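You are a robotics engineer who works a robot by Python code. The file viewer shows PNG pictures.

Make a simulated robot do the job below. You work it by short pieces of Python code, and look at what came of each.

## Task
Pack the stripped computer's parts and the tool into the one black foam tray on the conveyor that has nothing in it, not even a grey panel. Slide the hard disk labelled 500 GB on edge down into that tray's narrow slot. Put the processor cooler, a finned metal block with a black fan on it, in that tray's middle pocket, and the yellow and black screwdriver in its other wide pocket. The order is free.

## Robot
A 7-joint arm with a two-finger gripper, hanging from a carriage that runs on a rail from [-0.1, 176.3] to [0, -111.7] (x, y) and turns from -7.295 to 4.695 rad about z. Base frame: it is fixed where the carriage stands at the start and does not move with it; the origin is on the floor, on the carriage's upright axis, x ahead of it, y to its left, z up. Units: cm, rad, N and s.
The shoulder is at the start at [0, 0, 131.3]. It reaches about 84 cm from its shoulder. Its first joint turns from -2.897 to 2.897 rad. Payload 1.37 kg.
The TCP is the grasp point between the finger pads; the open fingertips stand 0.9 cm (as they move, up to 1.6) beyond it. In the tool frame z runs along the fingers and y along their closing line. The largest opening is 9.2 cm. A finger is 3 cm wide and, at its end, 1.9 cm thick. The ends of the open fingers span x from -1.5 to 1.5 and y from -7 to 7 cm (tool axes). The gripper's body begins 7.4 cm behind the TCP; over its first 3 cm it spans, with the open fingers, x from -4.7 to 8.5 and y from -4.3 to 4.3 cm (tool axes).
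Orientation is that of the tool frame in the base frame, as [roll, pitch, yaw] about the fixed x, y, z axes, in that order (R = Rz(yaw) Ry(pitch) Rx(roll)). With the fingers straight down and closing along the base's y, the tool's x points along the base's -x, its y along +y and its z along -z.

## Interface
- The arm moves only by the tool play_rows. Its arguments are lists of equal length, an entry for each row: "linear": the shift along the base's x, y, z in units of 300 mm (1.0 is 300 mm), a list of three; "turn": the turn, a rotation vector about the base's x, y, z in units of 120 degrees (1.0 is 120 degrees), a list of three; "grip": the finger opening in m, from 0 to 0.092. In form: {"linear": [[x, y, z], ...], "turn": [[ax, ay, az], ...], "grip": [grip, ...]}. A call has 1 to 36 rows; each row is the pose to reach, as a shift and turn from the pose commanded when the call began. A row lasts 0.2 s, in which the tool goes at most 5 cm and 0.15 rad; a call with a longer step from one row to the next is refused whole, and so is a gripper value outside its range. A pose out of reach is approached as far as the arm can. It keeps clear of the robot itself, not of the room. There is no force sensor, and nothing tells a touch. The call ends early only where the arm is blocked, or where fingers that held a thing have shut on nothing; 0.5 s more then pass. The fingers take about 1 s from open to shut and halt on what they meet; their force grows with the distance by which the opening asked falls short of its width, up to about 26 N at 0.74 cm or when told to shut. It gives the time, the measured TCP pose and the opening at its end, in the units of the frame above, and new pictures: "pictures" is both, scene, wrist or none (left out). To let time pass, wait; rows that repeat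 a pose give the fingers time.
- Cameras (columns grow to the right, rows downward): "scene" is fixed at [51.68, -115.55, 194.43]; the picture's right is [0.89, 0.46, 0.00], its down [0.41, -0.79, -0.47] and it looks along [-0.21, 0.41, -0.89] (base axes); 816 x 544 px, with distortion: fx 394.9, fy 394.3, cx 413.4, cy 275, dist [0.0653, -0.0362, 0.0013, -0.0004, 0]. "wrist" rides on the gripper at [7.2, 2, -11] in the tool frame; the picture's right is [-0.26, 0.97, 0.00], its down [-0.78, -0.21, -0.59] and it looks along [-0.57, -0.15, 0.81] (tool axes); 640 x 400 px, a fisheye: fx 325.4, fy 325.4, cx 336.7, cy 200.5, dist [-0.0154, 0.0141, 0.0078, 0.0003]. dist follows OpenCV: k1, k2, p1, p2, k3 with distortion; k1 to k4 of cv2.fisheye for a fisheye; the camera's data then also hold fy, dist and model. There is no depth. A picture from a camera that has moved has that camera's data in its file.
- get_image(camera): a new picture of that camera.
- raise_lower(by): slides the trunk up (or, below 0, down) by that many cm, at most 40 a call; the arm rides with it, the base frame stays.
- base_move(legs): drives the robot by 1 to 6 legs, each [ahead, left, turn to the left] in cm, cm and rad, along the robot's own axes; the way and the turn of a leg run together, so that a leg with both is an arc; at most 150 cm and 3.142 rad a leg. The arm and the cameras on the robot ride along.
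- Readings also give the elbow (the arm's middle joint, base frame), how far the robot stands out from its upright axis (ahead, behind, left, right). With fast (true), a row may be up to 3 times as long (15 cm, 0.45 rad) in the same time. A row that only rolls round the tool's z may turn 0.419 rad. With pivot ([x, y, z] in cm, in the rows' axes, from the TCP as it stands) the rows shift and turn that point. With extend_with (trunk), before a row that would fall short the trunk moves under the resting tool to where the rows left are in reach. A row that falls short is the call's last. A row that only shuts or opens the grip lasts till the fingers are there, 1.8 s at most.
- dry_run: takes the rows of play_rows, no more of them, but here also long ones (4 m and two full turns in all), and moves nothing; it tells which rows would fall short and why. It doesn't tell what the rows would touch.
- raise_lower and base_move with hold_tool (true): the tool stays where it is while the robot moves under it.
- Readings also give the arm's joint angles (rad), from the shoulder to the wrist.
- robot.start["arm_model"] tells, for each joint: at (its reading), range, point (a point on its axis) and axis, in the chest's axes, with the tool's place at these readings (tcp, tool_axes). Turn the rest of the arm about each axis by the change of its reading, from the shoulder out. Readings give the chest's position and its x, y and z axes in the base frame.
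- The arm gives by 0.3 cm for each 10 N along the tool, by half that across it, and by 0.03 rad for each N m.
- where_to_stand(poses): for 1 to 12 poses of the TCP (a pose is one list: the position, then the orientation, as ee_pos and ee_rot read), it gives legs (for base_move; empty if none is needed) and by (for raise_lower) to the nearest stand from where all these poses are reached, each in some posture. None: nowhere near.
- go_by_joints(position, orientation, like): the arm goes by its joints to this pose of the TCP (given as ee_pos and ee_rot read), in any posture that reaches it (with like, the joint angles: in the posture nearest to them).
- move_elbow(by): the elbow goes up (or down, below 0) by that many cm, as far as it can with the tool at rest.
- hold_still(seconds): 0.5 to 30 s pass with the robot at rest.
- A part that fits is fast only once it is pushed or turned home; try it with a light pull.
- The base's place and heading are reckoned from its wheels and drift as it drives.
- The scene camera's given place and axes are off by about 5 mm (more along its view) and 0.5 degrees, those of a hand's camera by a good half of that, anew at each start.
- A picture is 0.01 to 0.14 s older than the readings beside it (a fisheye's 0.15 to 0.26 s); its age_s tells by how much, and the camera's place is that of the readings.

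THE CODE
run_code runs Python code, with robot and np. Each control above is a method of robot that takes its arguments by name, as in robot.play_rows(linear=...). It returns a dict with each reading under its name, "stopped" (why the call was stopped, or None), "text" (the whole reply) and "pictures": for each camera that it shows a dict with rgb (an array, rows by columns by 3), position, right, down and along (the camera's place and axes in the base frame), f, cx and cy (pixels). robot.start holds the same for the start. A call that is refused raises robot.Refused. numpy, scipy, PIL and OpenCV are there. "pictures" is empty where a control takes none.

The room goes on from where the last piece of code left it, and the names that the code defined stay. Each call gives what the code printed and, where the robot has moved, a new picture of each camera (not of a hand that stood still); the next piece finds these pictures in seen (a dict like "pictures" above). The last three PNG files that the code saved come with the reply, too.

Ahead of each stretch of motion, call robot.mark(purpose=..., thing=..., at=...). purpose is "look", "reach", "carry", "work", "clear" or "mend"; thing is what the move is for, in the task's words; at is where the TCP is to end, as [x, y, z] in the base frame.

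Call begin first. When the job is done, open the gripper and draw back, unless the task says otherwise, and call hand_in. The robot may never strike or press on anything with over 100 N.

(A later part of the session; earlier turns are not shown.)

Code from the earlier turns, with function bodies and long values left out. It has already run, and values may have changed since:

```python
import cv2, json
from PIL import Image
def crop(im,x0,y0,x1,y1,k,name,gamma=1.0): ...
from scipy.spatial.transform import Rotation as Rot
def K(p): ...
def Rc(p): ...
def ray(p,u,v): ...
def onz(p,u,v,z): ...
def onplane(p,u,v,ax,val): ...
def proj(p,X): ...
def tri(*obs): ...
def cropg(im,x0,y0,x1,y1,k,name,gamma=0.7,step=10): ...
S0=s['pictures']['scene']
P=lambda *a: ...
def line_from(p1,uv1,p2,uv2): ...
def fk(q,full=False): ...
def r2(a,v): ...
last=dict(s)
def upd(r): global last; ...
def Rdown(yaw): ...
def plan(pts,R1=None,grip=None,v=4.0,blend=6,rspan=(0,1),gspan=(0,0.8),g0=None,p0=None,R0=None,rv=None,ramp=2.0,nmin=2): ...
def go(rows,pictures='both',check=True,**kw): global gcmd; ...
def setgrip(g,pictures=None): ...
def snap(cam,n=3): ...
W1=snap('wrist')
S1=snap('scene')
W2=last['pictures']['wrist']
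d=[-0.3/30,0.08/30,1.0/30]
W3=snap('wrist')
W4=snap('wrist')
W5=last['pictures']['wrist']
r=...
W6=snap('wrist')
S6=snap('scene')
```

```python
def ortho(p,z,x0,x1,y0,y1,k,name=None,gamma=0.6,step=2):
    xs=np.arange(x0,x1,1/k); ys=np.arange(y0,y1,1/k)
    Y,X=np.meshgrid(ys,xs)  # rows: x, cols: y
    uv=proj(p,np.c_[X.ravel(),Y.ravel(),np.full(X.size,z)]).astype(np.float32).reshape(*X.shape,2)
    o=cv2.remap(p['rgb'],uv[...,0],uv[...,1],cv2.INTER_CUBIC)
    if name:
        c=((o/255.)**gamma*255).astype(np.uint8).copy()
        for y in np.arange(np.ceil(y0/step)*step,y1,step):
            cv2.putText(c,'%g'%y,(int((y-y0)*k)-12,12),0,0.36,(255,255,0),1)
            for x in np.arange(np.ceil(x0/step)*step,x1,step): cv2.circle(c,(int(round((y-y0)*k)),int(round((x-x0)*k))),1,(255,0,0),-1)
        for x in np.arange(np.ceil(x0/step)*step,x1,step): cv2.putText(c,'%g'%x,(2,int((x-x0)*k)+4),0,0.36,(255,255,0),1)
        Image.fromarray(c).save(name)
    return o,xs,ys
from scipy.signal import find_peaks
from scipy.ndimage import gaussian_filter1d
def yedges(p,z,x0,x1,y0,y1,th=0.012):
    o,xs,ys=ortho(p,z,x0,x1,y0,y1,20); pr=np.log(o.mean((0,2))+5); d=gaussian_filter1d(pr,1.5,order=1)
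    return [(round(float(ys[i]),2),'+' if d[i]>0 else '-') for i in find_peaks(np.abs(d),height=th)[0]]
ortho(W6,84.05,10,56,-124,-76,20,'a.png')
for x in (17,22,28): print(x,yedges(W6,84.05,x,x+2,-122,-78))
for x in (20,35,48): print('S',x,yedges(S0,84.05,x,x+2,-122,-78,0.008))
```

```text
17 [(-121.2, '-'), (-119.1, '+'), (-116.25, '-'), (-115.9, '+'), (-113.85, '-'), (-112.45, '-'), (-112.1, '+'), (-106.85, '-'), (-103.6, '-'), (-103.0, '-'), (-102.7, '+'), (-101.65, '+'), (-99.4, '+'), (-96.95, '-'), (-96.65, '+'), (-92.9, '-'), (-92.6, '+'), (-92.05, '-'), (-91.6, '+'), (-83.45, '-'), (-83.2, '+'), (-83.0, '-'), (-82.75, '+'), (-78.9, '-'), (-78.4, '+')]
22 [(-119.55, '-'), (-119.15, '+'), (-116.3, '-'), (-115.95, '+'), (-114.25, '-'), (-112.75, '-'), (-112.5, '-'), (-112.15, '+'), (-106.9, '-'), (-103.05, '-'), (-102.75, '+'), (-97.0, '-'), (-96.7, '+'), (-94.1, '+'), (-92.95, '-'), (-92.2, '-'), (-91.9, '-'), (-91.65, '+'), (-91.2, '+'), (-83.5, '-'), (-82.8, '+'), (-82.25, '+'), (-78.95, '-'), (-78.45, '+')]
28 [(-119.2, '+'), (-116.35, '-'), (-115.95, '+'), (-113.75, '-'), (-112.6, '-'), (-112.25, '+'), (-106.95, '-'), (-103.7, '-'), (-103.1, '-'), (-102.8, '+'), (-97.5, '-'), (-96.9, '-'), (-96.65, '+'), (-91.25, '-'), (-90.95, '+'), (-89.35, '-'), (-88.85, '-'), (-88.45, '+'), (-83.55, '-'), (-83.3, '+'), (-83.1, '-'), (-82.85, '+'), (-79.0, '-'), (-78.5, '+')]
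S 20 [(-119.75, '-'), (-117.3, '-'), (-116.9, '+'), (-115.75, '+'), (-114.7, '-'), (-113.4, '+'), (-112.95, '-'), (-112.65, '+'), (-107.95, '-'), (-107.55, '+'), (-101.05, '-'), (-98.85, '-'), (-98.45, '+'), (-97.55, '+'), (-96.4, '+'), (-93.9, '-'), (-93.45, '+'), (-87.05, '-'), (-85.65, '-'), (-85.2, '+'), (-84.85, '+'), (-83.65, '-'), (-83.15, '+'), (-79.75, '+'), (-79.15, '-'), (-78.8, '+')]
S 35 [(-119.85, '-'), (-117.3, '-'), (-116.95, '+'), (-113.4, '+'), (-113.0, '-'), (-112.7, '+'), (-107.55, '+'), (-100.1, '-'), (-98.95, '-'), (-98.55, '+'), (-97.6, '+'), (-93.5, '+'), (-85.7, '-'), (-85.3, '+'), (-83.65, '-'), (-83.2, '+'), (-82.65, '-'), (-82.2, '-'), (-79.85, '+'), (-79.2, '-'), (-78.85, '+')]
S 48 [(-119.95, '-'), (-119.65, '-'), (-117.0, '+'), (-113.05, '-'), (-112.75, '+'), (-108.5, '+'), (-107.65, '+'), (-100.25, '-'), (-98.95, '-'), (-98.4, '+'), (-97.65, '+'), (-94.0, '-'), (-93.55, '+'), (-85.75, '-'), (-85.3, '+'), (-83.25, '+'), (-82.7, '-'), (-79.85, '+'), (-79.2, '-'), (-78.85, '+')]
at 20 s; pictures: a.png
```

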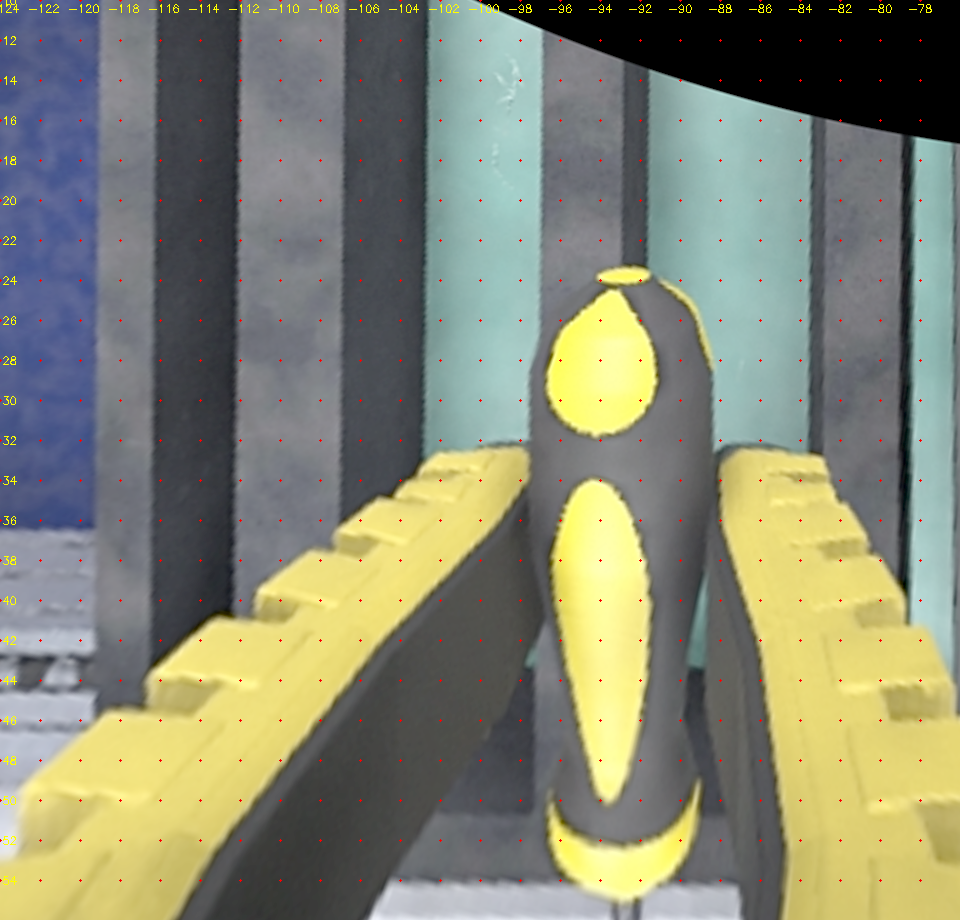

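```python
T=np.array(last['ee_pos'])
for u,v in [(258,166),(226,213),(197,262),(183,305),(178,320),(402,133),(453,185),(486,240),(493,280)]:
    P((u,v),onplane(W6,u,v,0,T[0]-1.5)-T)
T2=np.array([10.15,-4.39,84.94])
for u,v in [(221,177),(190,245),(177,295),(445,126),(483,190),(498,245)]:
    P('open6.2',(u,v),onplane(W2,u,v,0,T2[0]-1.5)-T2)
go(plan([[22,-87.85,89]],Rdown(np.pi)),pictures=None)
W7=snap('wrist')
ortho(W7,84.05,10,40,-110,-76,30,'a.png')
for x in (16,18): print(x,yedges(W7,84.05,x,x+1,-118,-78))
```

```text
[258 166] [-1.5 -3.3 -1.1]
[226 213] [-1.5 -3.9  2. ]
[197 262] [-1.5 -4.3  4.4]
[183 305] [-1.5 -4.2  6.2]
[178 320] [-1.5 -4.2  6.7]
[402 133] [-1.5  3.1 -0.9]
[453 185] [-1.5  3.9  3.3]
[486 240] [-1.5  4.1  5.7]
[493 280] [-1.5  3.8  6.9]
open6.2 [221 177] [-1.5 -4.9 -0.6]
open6.2 [190 245] [-1.5 -4.8  3.8]
open6.2 [177 295] [-1.5 -4.4  6. ]
open6.2 [445 126] [-1.5  4.9 -0.5]
open6.2 [483 190] [-1.5  4.7  4. ]
open6.2 [498 245] [-1.5  4.3  6.2]
t 21.9 pos [21.9, -87.91, 88.97] rot [-3.141, -0.001, -3.141] open 0.0 q [0.319, -0.663, 0.864, 1.199, 0.0, -1.401, -0.319] base [0.26, -74.02, 0.002] chest [0.18, -74.41, 146.34] STOP stopped in row 8: the held thing left the tool; the commanded pose is now the measured one
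16 [(-115.9, '-'), (-115.6, '+'), (-112.05, '-'), (-111.8, '+'), (-111.45, '-'), (-106.6, '-'), (-106.4, '+'), (-100.15, '-'), (-99.55, '-'), (-99.05, '-'), (-98.8, '+'), (-98.4, '+'), (-96.8, '-'), (-92.8, '-'), (-91.45, '+'), (-90.9, '-'), (-90.45, '-'), (-90.2, '+'), (-89.65, '+'), (-87.65, '+'), (-86.95, '-'), (-86.35, '+'), (-86.15, '-'), (-83.95, '-'), (-83.6, '+'), (-83.2, '-'), (-82.75, '+'), (-81.45, '-'), (-79.7, '-'), (-79.0, '-'), (-78.6, '+'), (-78.25, '+')]
18 [(-115.95, '-'), (-115.65, '+'), (-112.1, '-'), (-111.8, '+'), (-107.1, '-'), (-106.65, '-'), (-106.35, '+'), (-100.4, '-'), (-100.05, '-'), (-99.5, '-'), (-99.05, '-'), (-98.85, '+'), (-98.25, '+'), (-97.9, '+'), (-96.8, '-'), (-95.5, '+'), (-92.8, '-'), (-91.95, '+'), (-90.65, '-'), (-90.25, '+'), (-89.7, '+'), (-88.3, '-'), (-88.05, '+'), (-87.4, '-'), (-86.6, '-'), (-86.4, '+'), (-86.2, '-'), (-86.05, '+'), (-85.8, '+'), (-83.95, '-'), (-83.7, '+'), (-83.6, '+'), (-83.1, '-'), (-82.95, '-'), (-82.75, '+'), (-82.35, '+'), (-79.0, '-'), (-78.65, '+'), (-78.25, '+')]
at 22 s; pictures: scene, wrist, a.png
```

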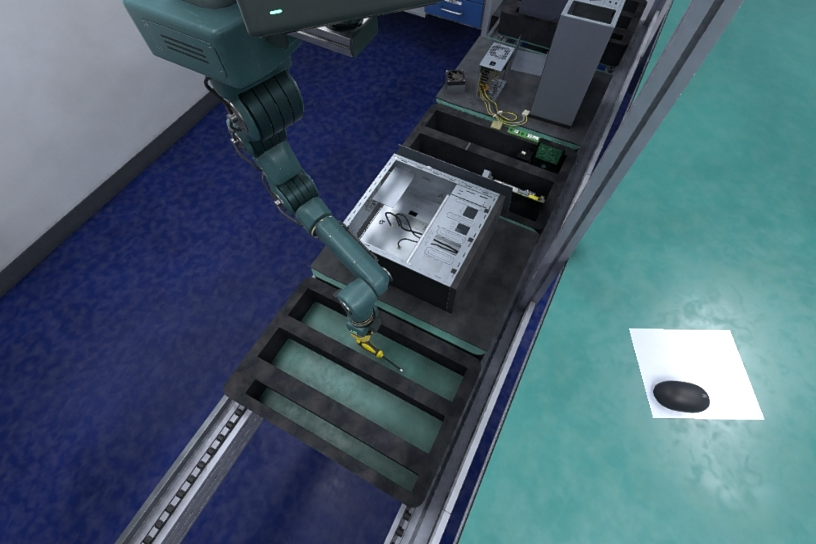

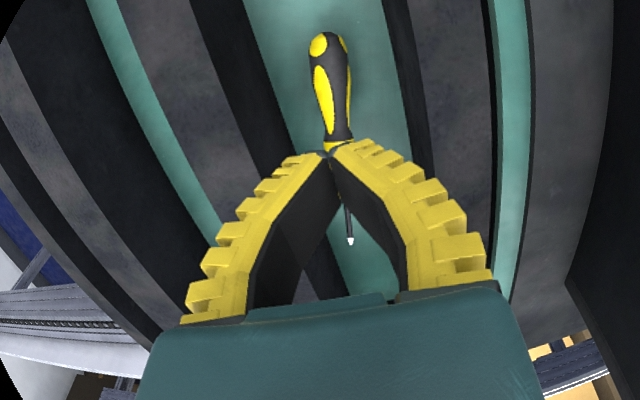

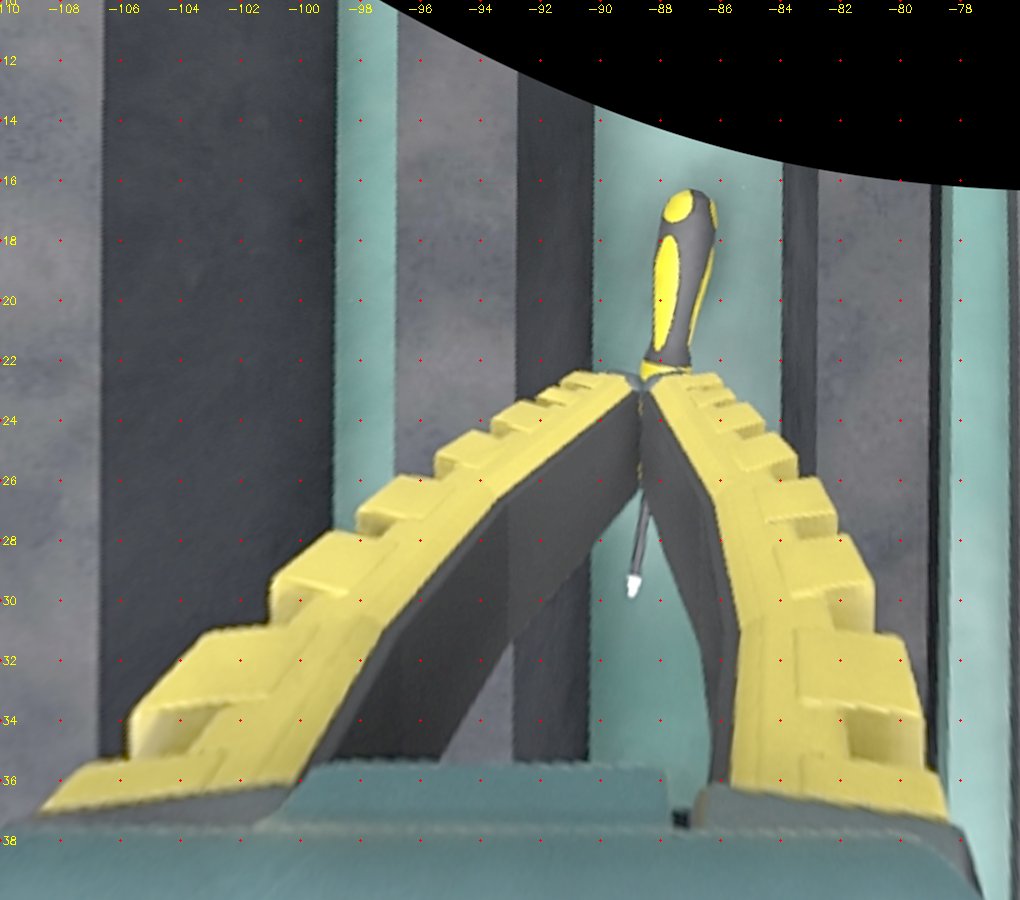

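```python
W7b=snap('wrist');S7=snap('scene')
print(np.abs(W7b['rgb'].astype(int)-W7['rgb']).mean())
P('sd',onz(W7b,327,32,75.5),onz(W7b,351,245,74.5))
cropg(S7['rgb'],290,280,480,410,5,'a.png')
print('connector',tri((W1,587,232),(W4,594,250),(W5,588,86)),tri((W1,587,232),(S1,525.5,111.5)))
print('case corner',tri((W6,491,162),(W7,566,281)),tri((W6,491,162),(S6,451,312)))
for z in (79,81,83):
    c=np.array([onz(S6,u,v,z) for u,v in [(446.5,70.5),(462,69.5),(463.8,80),(448.2,80.5)]])
    e=np.roll(c,-1,0)-c
    P(z,c.mean(0),np.linalg.norm(e,axis=1),np.degrees(np.arctan2(e[:,1],e[:,0])))
cropg(W5['rgb'],410,40,560,240,5,'b.png',0.6)
```

```text
1.19079296875
sd [ 17.2 -87.3  75.5] [ 38.9 -90.8  74.5]
connector (array([30.88, 20.47, 84.43]), [0.09, 0.01, 0.09]) (array([30.71, 20.5 , 84.78]), [0.18, 0.18])
case corner (array([ 39.77, -70.74,  84.97]), [0.02, 0.02]) (array([ 40.74, -70.04,  83.62]), [0.15, 0.15])
79 [-6.  35.6 79. ] [7.  7.  6.9 6.7] [  32.7  -59.1 -150.2  121.8]
81 [-5.  32.9 81. ] [6.8 6.9 6.7 6.6] [  32.7  -59.1 -150.2  121.8]
83 [-4.  30.3 83. ] [6.7 6.8 6.6 6.4] [  32.7  -59.1 -150.2  121.8]
at 22 s; pictures: a.png, b.png
```

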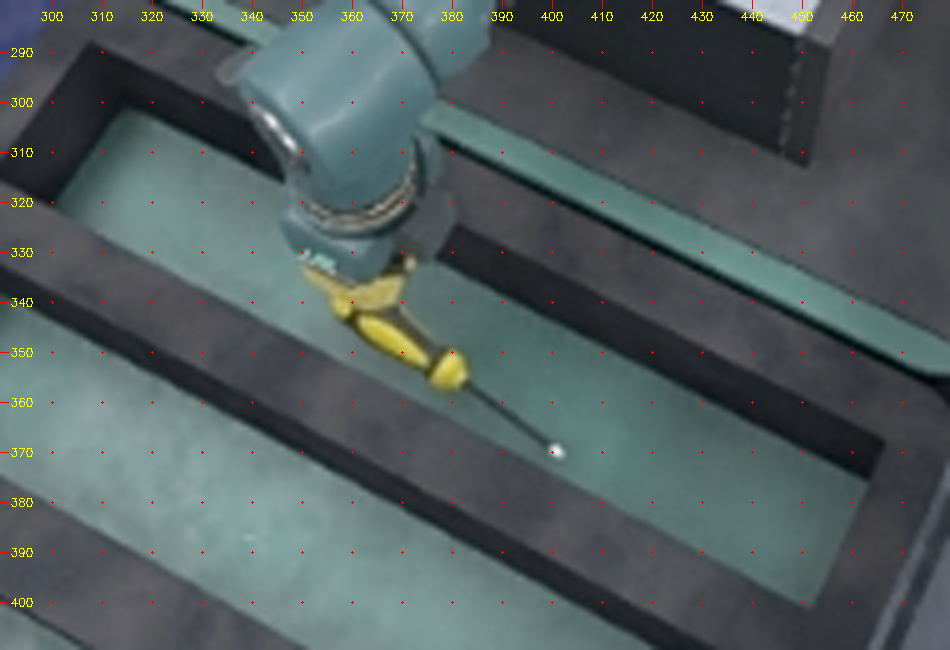

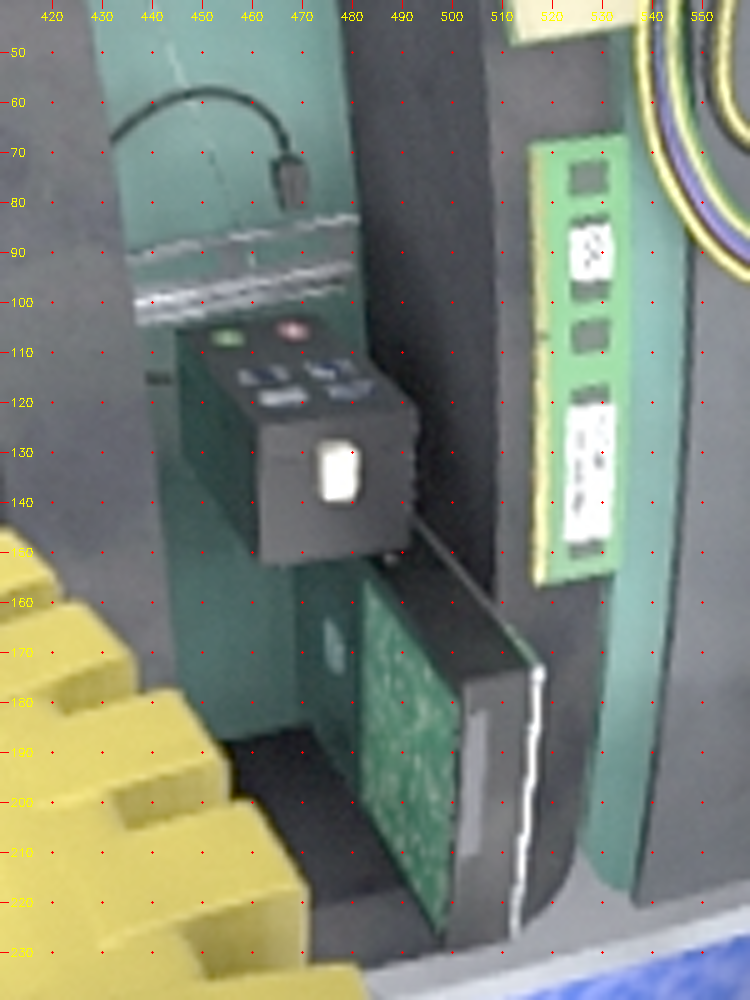

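```python
print('tip',tri((S7,401,370),(W7b,350.5,242)))
print('butt dot',tri((S7,358,340.5),(W7b,318,46)))
print('collar',tri((S7,378.5,353.5),(W7b,338,146)))
print('tip before',tri((S1,482.5,148),(W1,364.5,224)))
z=83.6
P('cooler bottom',onz(S0,446.5,92,z),onz(S0,464,92,z))
a=onz(S0,570,128,z);P('tower',a,onplane(S0,613.5,27,1,a[1]),onplane(S0,560.5,14.5,1,a[1]))
a=onz(S0,451,312,z);P('case',a,onplane(S0,455,288,1,a[1]));zc=onplane(S0,455,288,1,a[1])[2]
P('case top corners',onz(S0,335,234,zc),onz(S0,394,153,zc),onz(S0,505,196,zc))
a=onz(S0,464,92,z);P('cooler top',onplane(S0,464.5,80.5,1,a[1]))
a=onz(S6,476,98,z);P('psu',a,onplane(S6,479,64.5,1,a[1]));zp=onplane(S6,479,64.5,1,a[1])[2]
P('psu top',onz(S6,493.5,42,zp),onz(S6,514,48,zp),onz(S6,501,71,zp))
c=np.array([onz(S6,u,v,89) for u,v in [(446.5,70.5),(462,69.5),(463.8,80),(448.2,80.5)]]);e=np.roll(c,-1,0)-c
P(c.mean(0),np.linalg.norm(e,axis=1))
cropg(W7b['rgb'],270,10,420,260,4,'a.png',0.6)
```

```text
tip (array([ 35.  , -90.54,  77.98]), [0.52, 0.52])
butt dot (array([ 18.08, -88.35,  74.83]), [0.11, 0.11])
collar (array([ 26.19, -89.12,  76.09]), [0.28, 0.28])
tip before (array([22.89, -4.19, 83.9 ]), [0.29, 0.29])
cooler bottom [-2.5 18.4 83.6] [ 3.9 21.6 83.6]
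tower [48.9 21.3 83.6] [ 48.5  21.3 121.4] [ 32.2  21.3 120.9]
case [ 40.7 -69.9  83.6] [ 40.4 -69.9  99.9]
case top corners [  2.9 -70.1  99.9] [  2.8 -35.1  99.9] [ 40.8 -35.   99.9]
cooler top [ 3.5 21.6 88.7]
psu [ 9.8 20.6 83.6] [ 8.8 20.6 97.7]
psu top [ 8.5 35.6 97.7] [17.  35.7 97.7] [17.6 20.9 97.7]
[-1.  22.5 89. ] [6.4 6.4 6.3 6.1]
at 22 s; pictures: a.png
```

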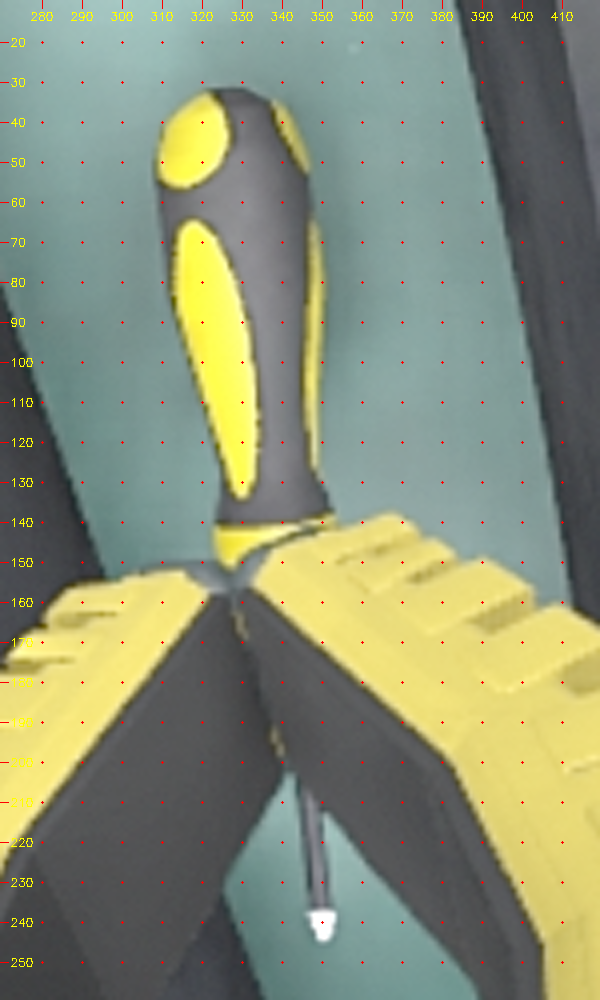

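```python
robot.mark(purpose='reach',thing='processor cooler',at=[-1.5,22.5,87.5])
rows=plan([[22,-85,108],[15,-60,108.5],[-2,-49,108.5]],Rdown(np.pi+np.radians(31)),grip=9.2,blend=[8,12],rspan=(0.15,1),gspan=(0.1,0.8),v=4.3)
go(rows,pictures='scene')
S8=snap('scene')
cropg(S8['rgb'],290,280,480,410,5,'b.png')
if not last['stopped']:
    upd(robot.base_move(legs=[[0,71,0]]))
W8=snap('wrist')
cropg(W8['rgb'],0,0,640,400,2,'a.png',0.7,step=20)
```

```text
t 25.7 pos [-2.14, -49.11, 108.35] rot [-3.14, -0.002, -2.605] open 9.12 q [-1.888, -0.859, 1.182, 1.648, 0.002, -1.97, 1.353] base [0.26, -74.03, 0.002] chest [0.18, -74.42, 146.34]  
t 29.6 pos [-1.85, 21.28, 108.48] rot [3.139, -0.002, -2.609] open 9.12 q [-1.888, -0.859, 1.182, 1.649, 0.003, -1.97, 1.353] base [-0.36, -3.44, -0.003] chest [0.04, -3.97, 146.44]
at 30 s; pictures: scene, wrist, b.png, a.png
```

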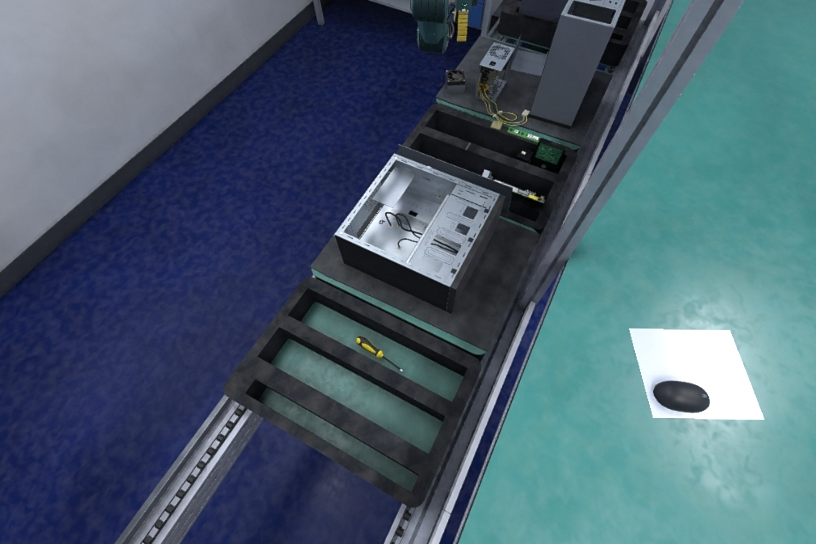

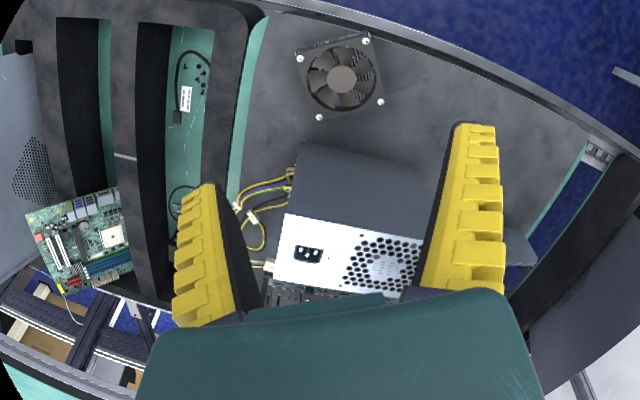

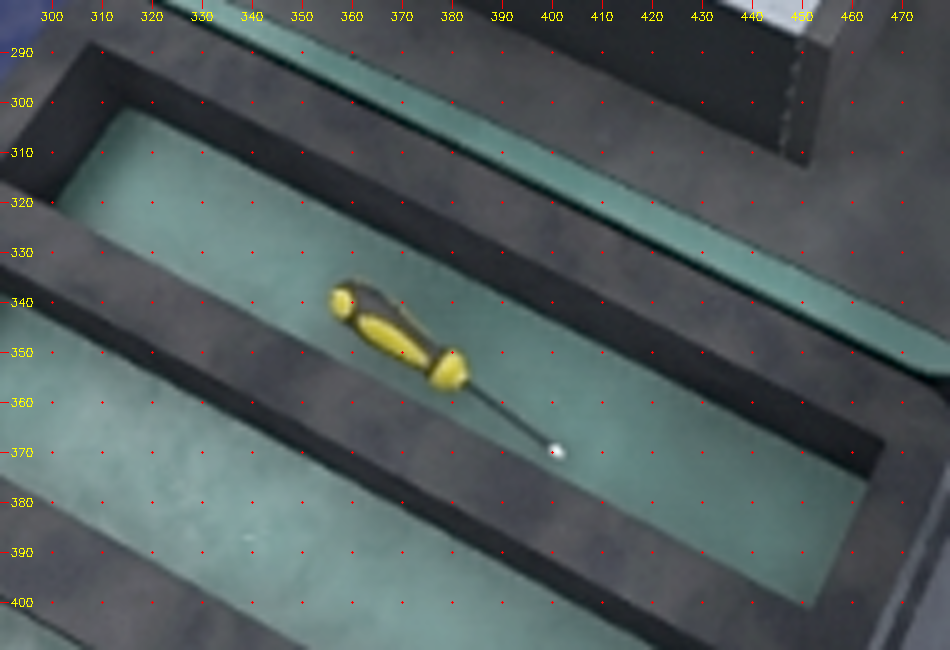

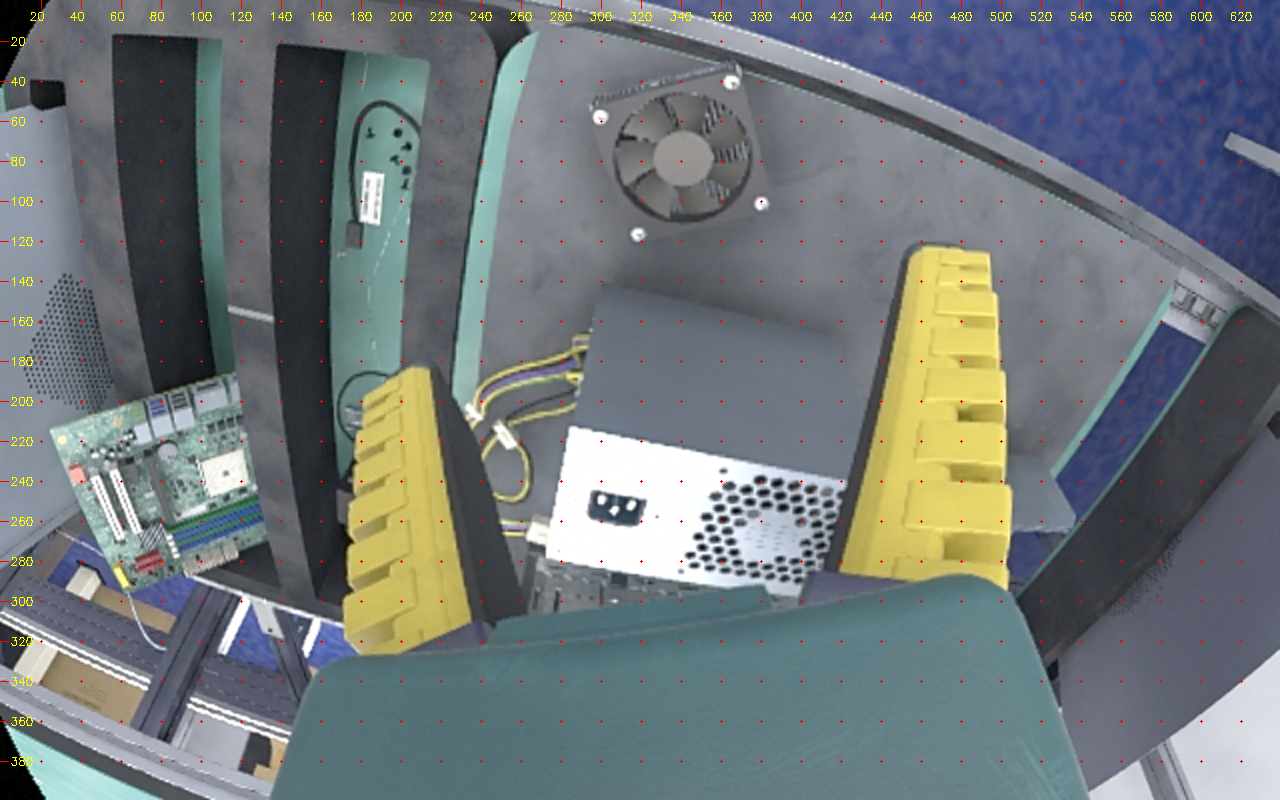

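```python
cropg(W8['rgb'],280,15,400,135,8,'a.png',0.7)
def blob(p,u,v,r=5):
    g=p['rgb'].astype(float).mean(2); u0,v0=int(round(u)),int(round(v)); w=g[v0-r:v0+r+1,u0-r:u0+r+1]; w=np.clip(w-(w.max()+np.percentile(w,20))/2,0,None)>0
    w=cv2.morphologyEx(w.astype(np.uint8),cv2.MORPH_CLOSE,np.ones((3,3),np.uint8),borderType=cv2.BORDER_CONSTANT,borderValue=0)
    yy,xx=np.nonzero(w); return u0-r+xx.mean(),v0-r+yy.mean()
sc8=[blob(W8,u,v,7) for u,v in [(365.5,41),(380.5,101.5),(319,117),(300,58)]]
print(sc8)
for a,b in zip(sc8,[(446.5,70.5),(462,69.5),(463.8,80),(448.2,80.5)]): print(tri((W8,*a),(S6,*b)))
for z in (89,90):
    c=np.array([onz(W8,u,v,z) for u,v in sc8]);e=np.roll(c,-1,0)-c
    print(z,c.mean(0).round(2),np.linalg.norm(e,axis=1).round(2),np.degrees(np.arctan2(e[:,1],e[:,0])).round(1))
P('tape',onz(W8,114,154,84.05),onz(W8,136,158.5,84.05))
```

```text
[(np.float64(365.1951219512195), np.float64(40.58536585365854)), (np.float64(380.3448275862069), np.float64(101.27586206896552)), (np.float64(318.5), np.float64(116.5)), (np.float64(299.7560975609756), np.float64(58.0))]
(array([-5.52, 23.27, 88.99]), [0.23, 0.23])
(array([-0.12, 26.53, 89.04]), [0.26, 0.26])
(array([ 3.13, 21.07, 89.01]), [0.27, 0.27])
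(array([-2.29, 17.89, 89.12]), [0.28, 0.28])
89 [-1.42 22.05 89.  ] [6.28 6.34 6.27 6.29] [  30.8  -59.4 -149.6  120.7]
90 [-1.67 21.97 90.  ] [6.07 6.13 6.06 6.08] [  30.8  -59.4 -149.6  120.7]
tape [16.4 -7.  84. ] [16.3 -3.  84. ]
at 30 s; pictures: a.png
```

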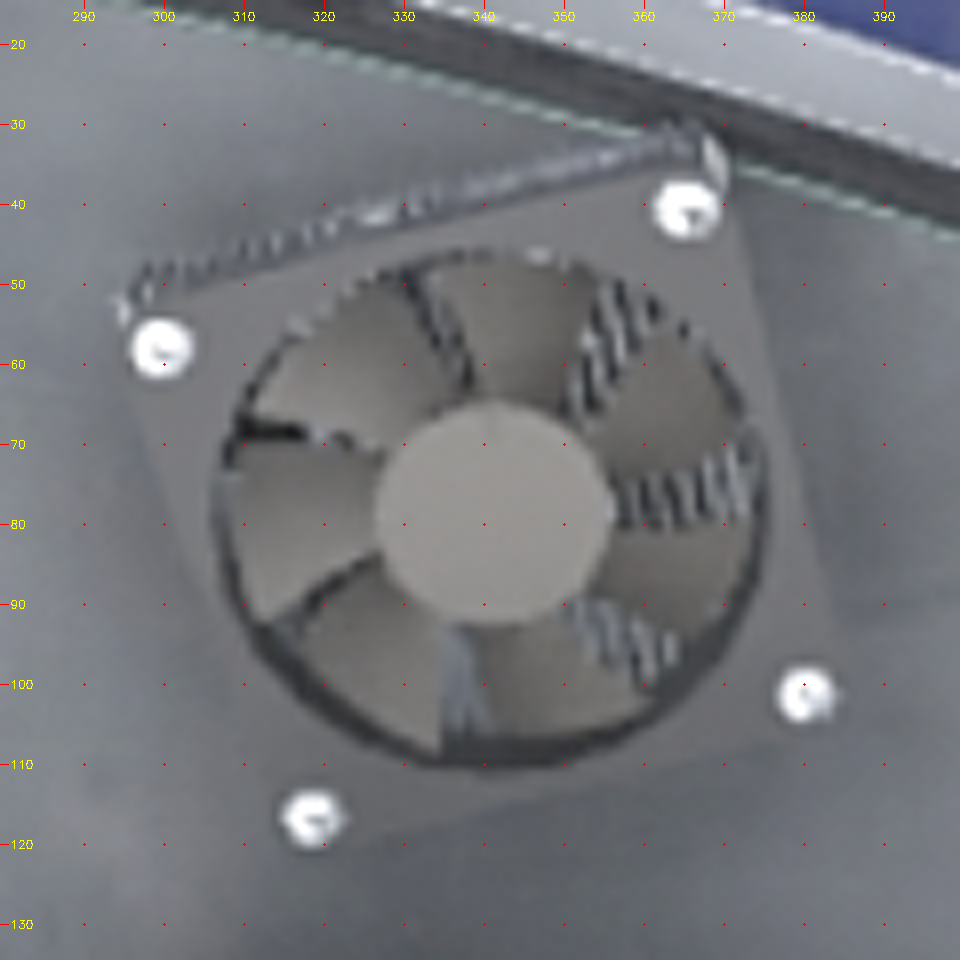

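```python
X,_=tri((W8,284,213),(S6,479,64.5));print('psu corner',X)
assert X[0]>7
robot.mark(purpose='reach',thing='processor cooler',at=[-1.57,22.0,87.4])
go(plan([[-1.57,22.0,96],[-1.57,22.0,87.4]],Rdown(np.pi+np.radians(30.6)),v=3.5),pictures=None)
W9=snap('wrist')
cropg(W9['rgb'],0,0,640,400,2,'a.png',0.7,step=20)
```

```text
psu corner [ 8.83 19.84 98.01]
t 31.8 pos [-1.48, 22.26, 87.44] rot [3.139, -0.002, -2.609] open 9.12 q [-1.869, -0.595, 0.773, 1.196, 0.003, -1.374, 1.332] base [-0.35, -3.41, -0.004] chest [0.05, -3.94, 146.44]
at 32 s; pictures: scene, wrist, a.png
```

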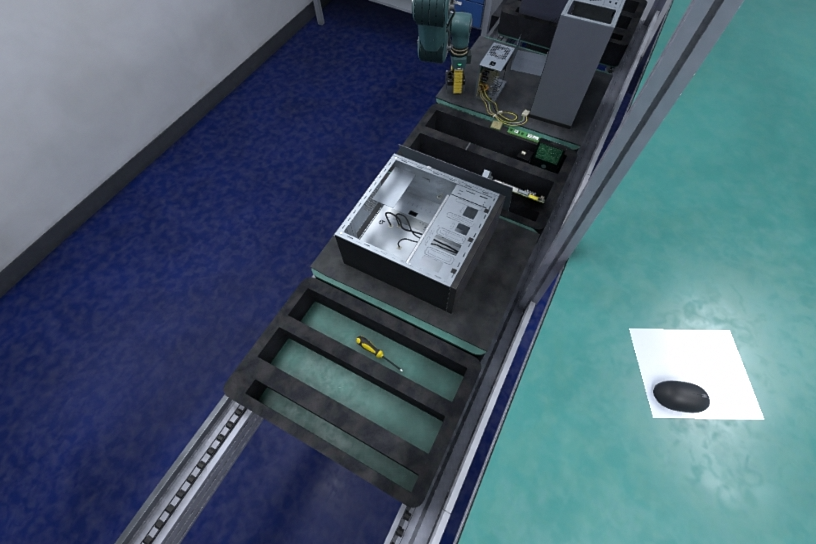

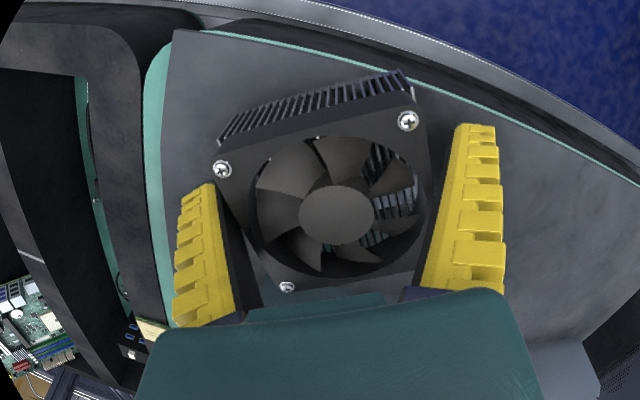

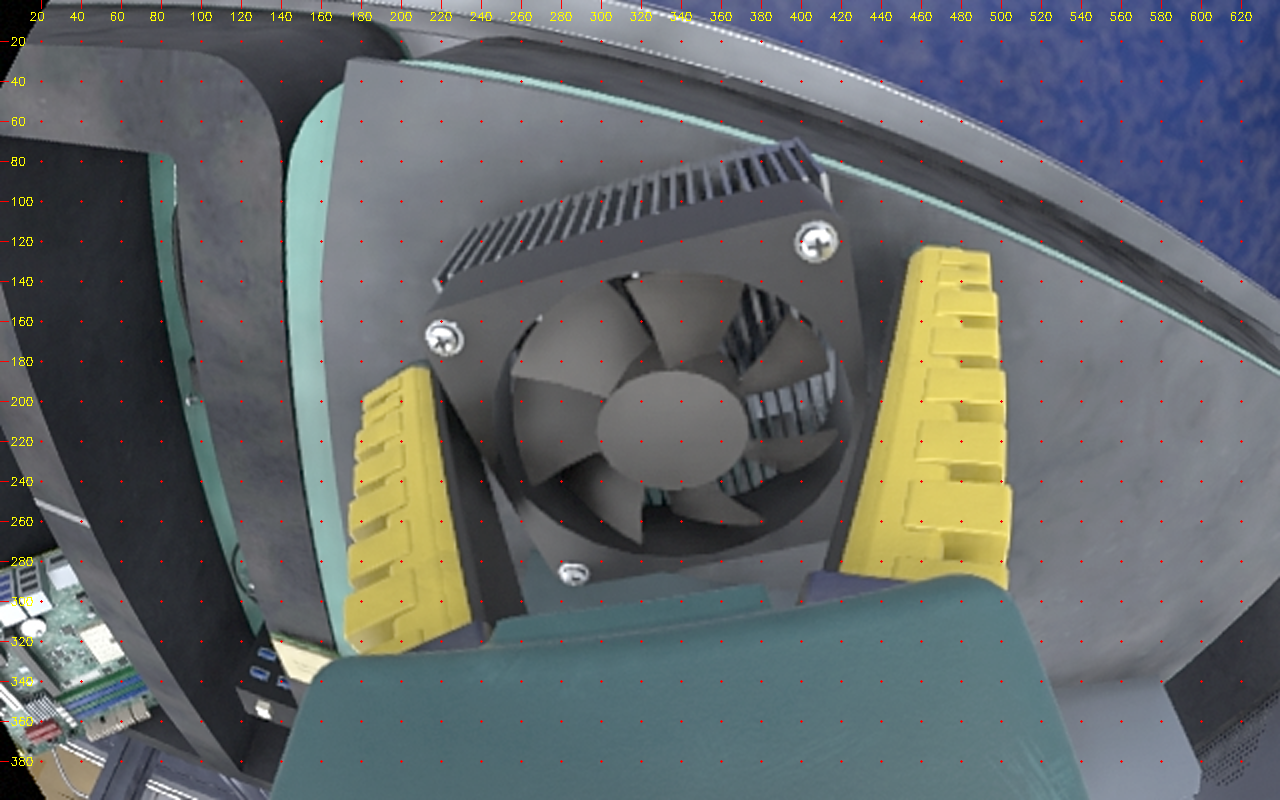

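```python
T=np.array(last['ee_pos']);Rt=Rot.from_euler('xyz',last['ee_rot']).as_matrix()
for a,b in [(sc8[0],(407.7,120.5)),(sc8[2],(286.7,286.5)),(sc8[3],(221.5,168.5)),((367,29.5),(398,69)),((297.5,48),(233,114))]:
    X,e=tri((W8,*a),(W9,*b));print(X,e,'tool',((X-T)@Rt).round(2))
def ontool(p,u,v,ax,val,T,Rt):
    d=ray(p,u,v)@Rt;o=(np.array(p['position'])-T)@Rt;return (o+d*(val-o[ax])/d[ax]).round(2)
for z in (2.6,3.0,3.4): print(z,ontool(W9,398,69,2,z,T,Rt),ontool(W9,233,114,2,z,T,Rt))
print('psu foot',tri((W8,301.5,142),(W9,264,273)))
```

```text
[-5.86 23.15 89.63] [0.09, 0.09] tool [ 3.33  3.   -2.18]
[ 2.74 21.01 89.39] [0.1, 0.1] tool [-3.   -3.21 -1.96]
[-2.53 17.81 89.15] [0.05, 0.05] tool [ 3.17 -3.3  -1.71]
[-6.56 23.46 85.23] [0.03, 0.03] tool [3.76 3.61 2.23]
[-2.66 17.02 84.8 ] [0.0, 0.0] tool [ 3.67 -3.92  2.64]
2.6 [3.68 3.68 2.6 ] [ 3.68 -3.91  2.6 ]
3.0 [3.57 3.73 3.  ] [ 3.58 -4.08  3.  ]
3.4 [3.46 3.78 3.4 ] [ 3.47 -4.25  3.4 ]
psu foot (array([ 8.58, 19.9 , 84.01]), [0.05, 0.05])
at 32 s; pictures: none, as the robot has not moved
```

```python
setgrip(0)
W10=snap('wrist')
cropg(W10['rgb'],160,40,520,330,3,'a.png',0.6,step=20)
```

```text
t 33.3 pos [-1.59, 22.26, 87.3] rot [3.139, -0.002, -2.609] open 7.66 q [-1.871, -0.593, 0.771, 1.194, 0.003, -1.372, 1.333] base [-0.35, -3.41, -0.004] chest [0.05, -3.94, 146.44]
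at 33 s; pictures: scene, wrist, a.png
```

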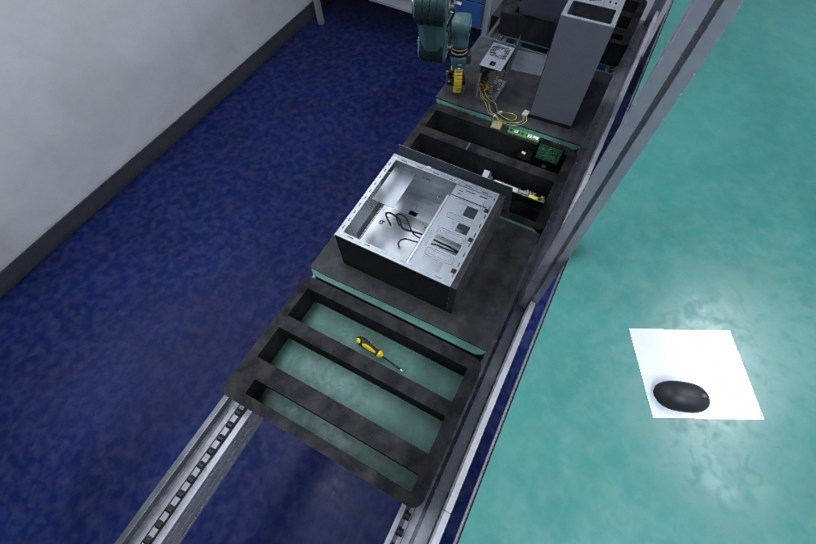

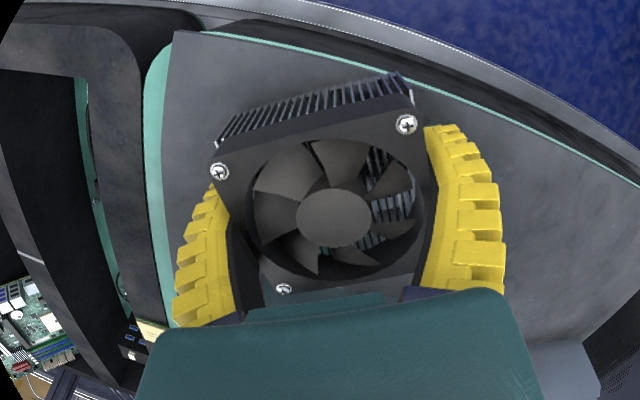

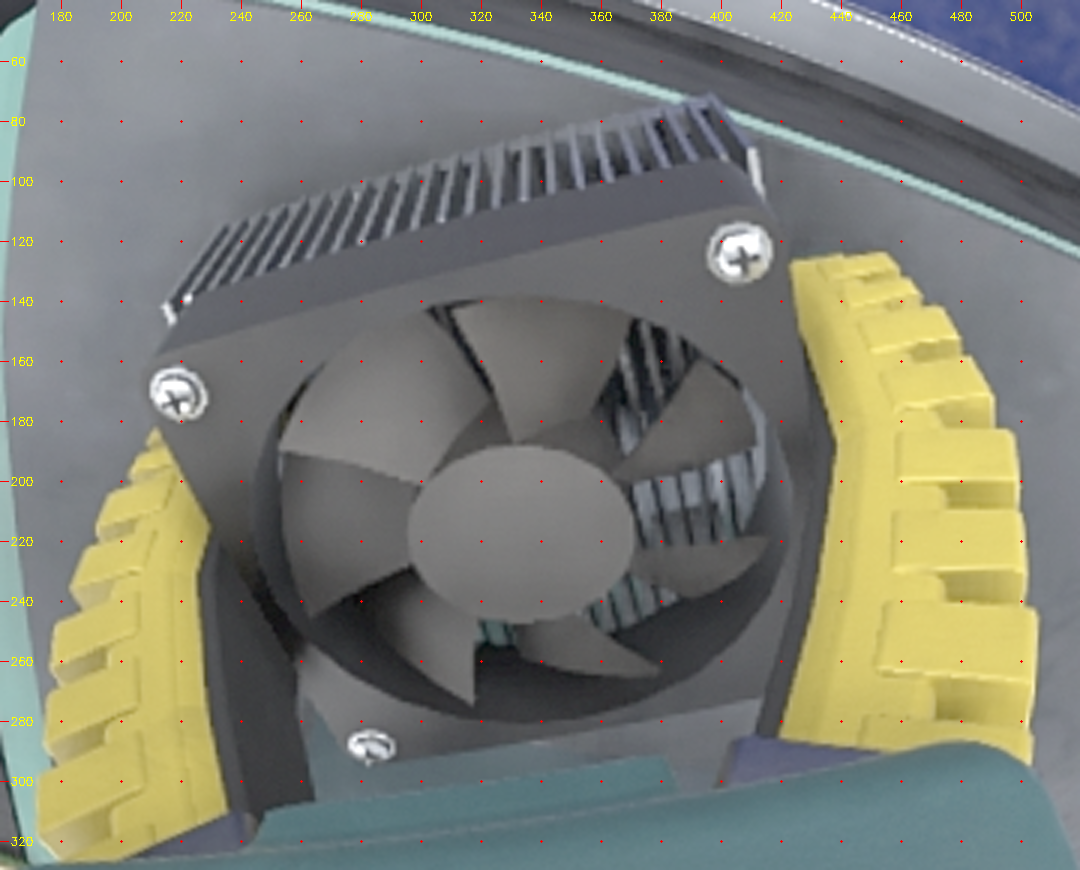

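```python
robot.mark(purpose='carry',thing='processor cooler',at=[24,-102,77.3])
rows=plan([[-1.6,22.2,109],[19,16,111.3],[27,-1,111.5],[24,-18,111.5]],Rdown(np.pi+np.pi/2),blend=[6,12,12],rspan=(0.2,1),v=3.6,ramp=3)
go(rows,pictures=None)
W11=snap('wrist')
print([np.round(blob(W11,u,v,13),1) for u,v in [(406,124),(219,171)]],[np.round(blob(W10,u,v,13),1) for u,v in [(406,124),(219,171)]])
cropg(W11['rgb'],0,0,640,400,2,'a.png',0.7,step=20)
```

```text
t 38.5 pos [23.97, -18.11, 111.59] rot [-3.138, 0.0, -1.567] open 7.66 q [0.316, -0.826, 1.347, 1.497, 0.003, -2.016, -1.892] base [-0.35, -3.41, -0.003] chest [-0.03, -3.9, 146.72]  
[array([407.1, 122.5]), array([218.8, 170. ])] [array([406.7, 122. ]), array([217.7, 169.9])]
at 38 s; pictures: scene, wrist, a.png
```

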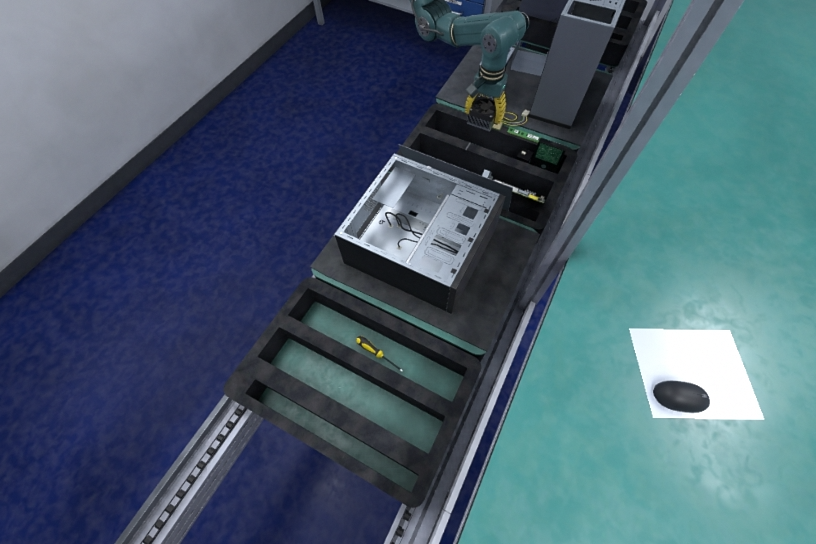

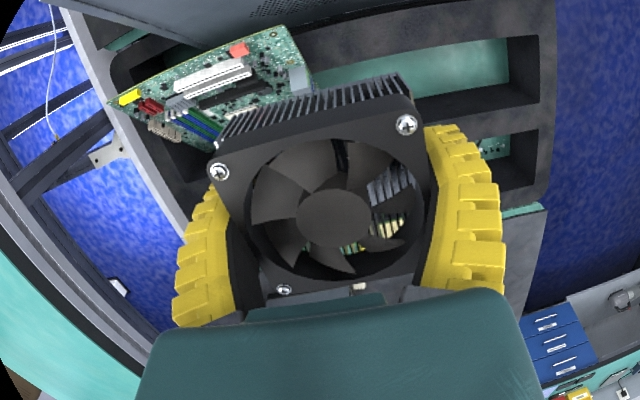

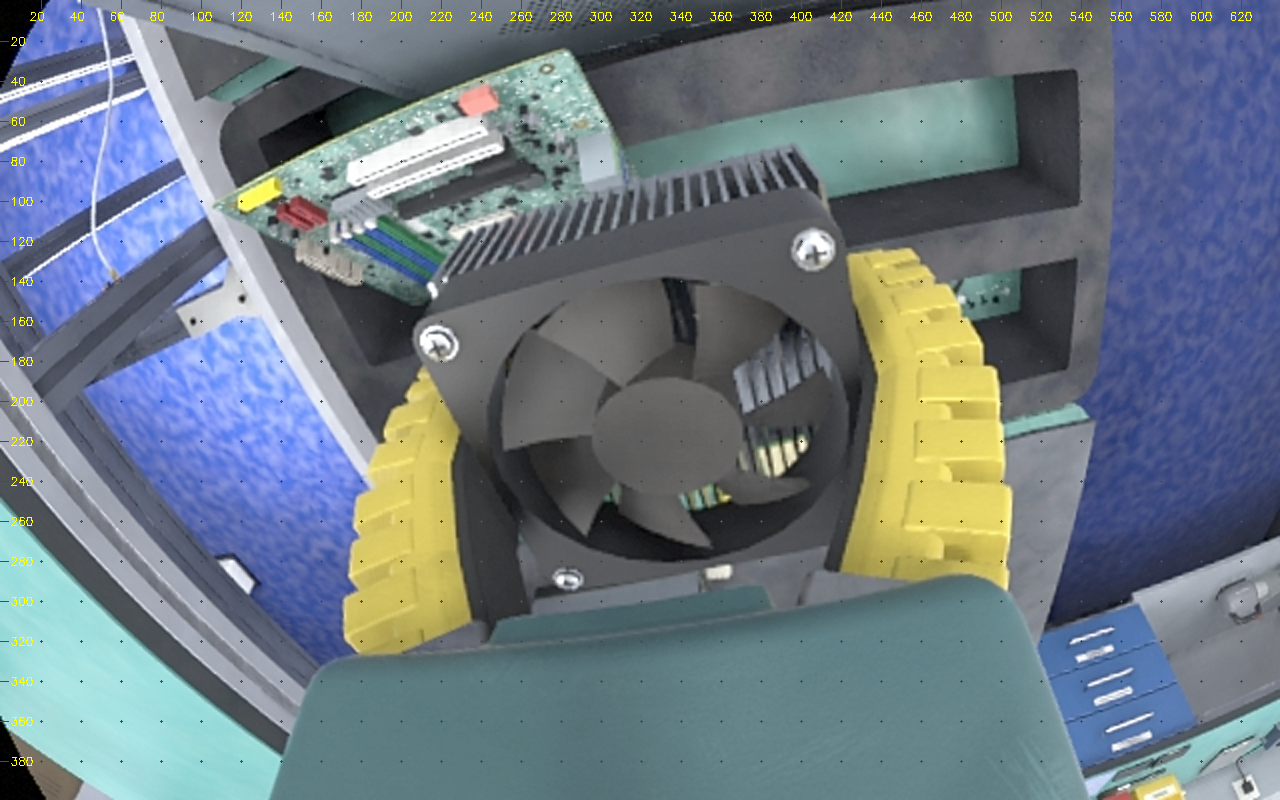

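```python
upd(robot.base_move(legs=[[0,-84,0]]))
W12=snap('wrist')
print([np.round(blob(W12,u,v,13),1) for u,v in [(406,124),(219,171)]])
ortho(W12,83.8,-6,56,-120,-76,16,'a.png')
for x in (2,10,45): print(x,yedges(W12,83.8,x,x+2,-118,-78,0.02))
```

```text
t 43.0 pos [24.06, -101.84, 111.46] rot [-3.135, 0.003, -1.573] open 7.62 q [0.314, -0.826, 1.347, 1.497, 0.003, -2.014, -1.89] base [0.35, -87.98, -0.007] chest [-0.02, -87.6, 146.75]  
[array([406.1, 123.8]), array([218.7, 170.1])]
2 [(-105.65, '+'), (-99.2, '-'), (-98.9, '+'), (-96.75, '+'), (-92.6, '-'), (-87.85, '-'), (-82.5, '+'), (-78.65, '-'), (-78.4, '+'), (-78.15, '+')]
10 [(-106.55, '+'), (-99.25, '-'), (-98.95, '+'), (-96.8, '+'), (-92.75, '+'), (-89.1, '-'), (-88.55, '+'), (-87.65, '-'), (-86.9, '+'), (-85.25, '+'), (-84.9, '-'), (-81.7, '+'), (-81.3, '-')]
45 [(-116.4, '-'), (-116.15, '+'), (-115.7, '-'), (-115.35, '-'), (-115.0, '+'), (-112.5, '-'), (-112.2, '+'), (-106.95, '-'), (-99.6, '-'), (-98.5, '+'), (-97.1, '+'), (-93.6, '+'), (-92.8, '+'), (-92.3, '+'), (-91.6, '-'), (-91.2, '-'), (-90.85, '+'), (-90.45, '-'), (-89.9, '-'), (-82.3, '-'), (-81.95, '-'), (-81.05, '-')]
at 43 s; pictures: scene, wrist, a.png
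```

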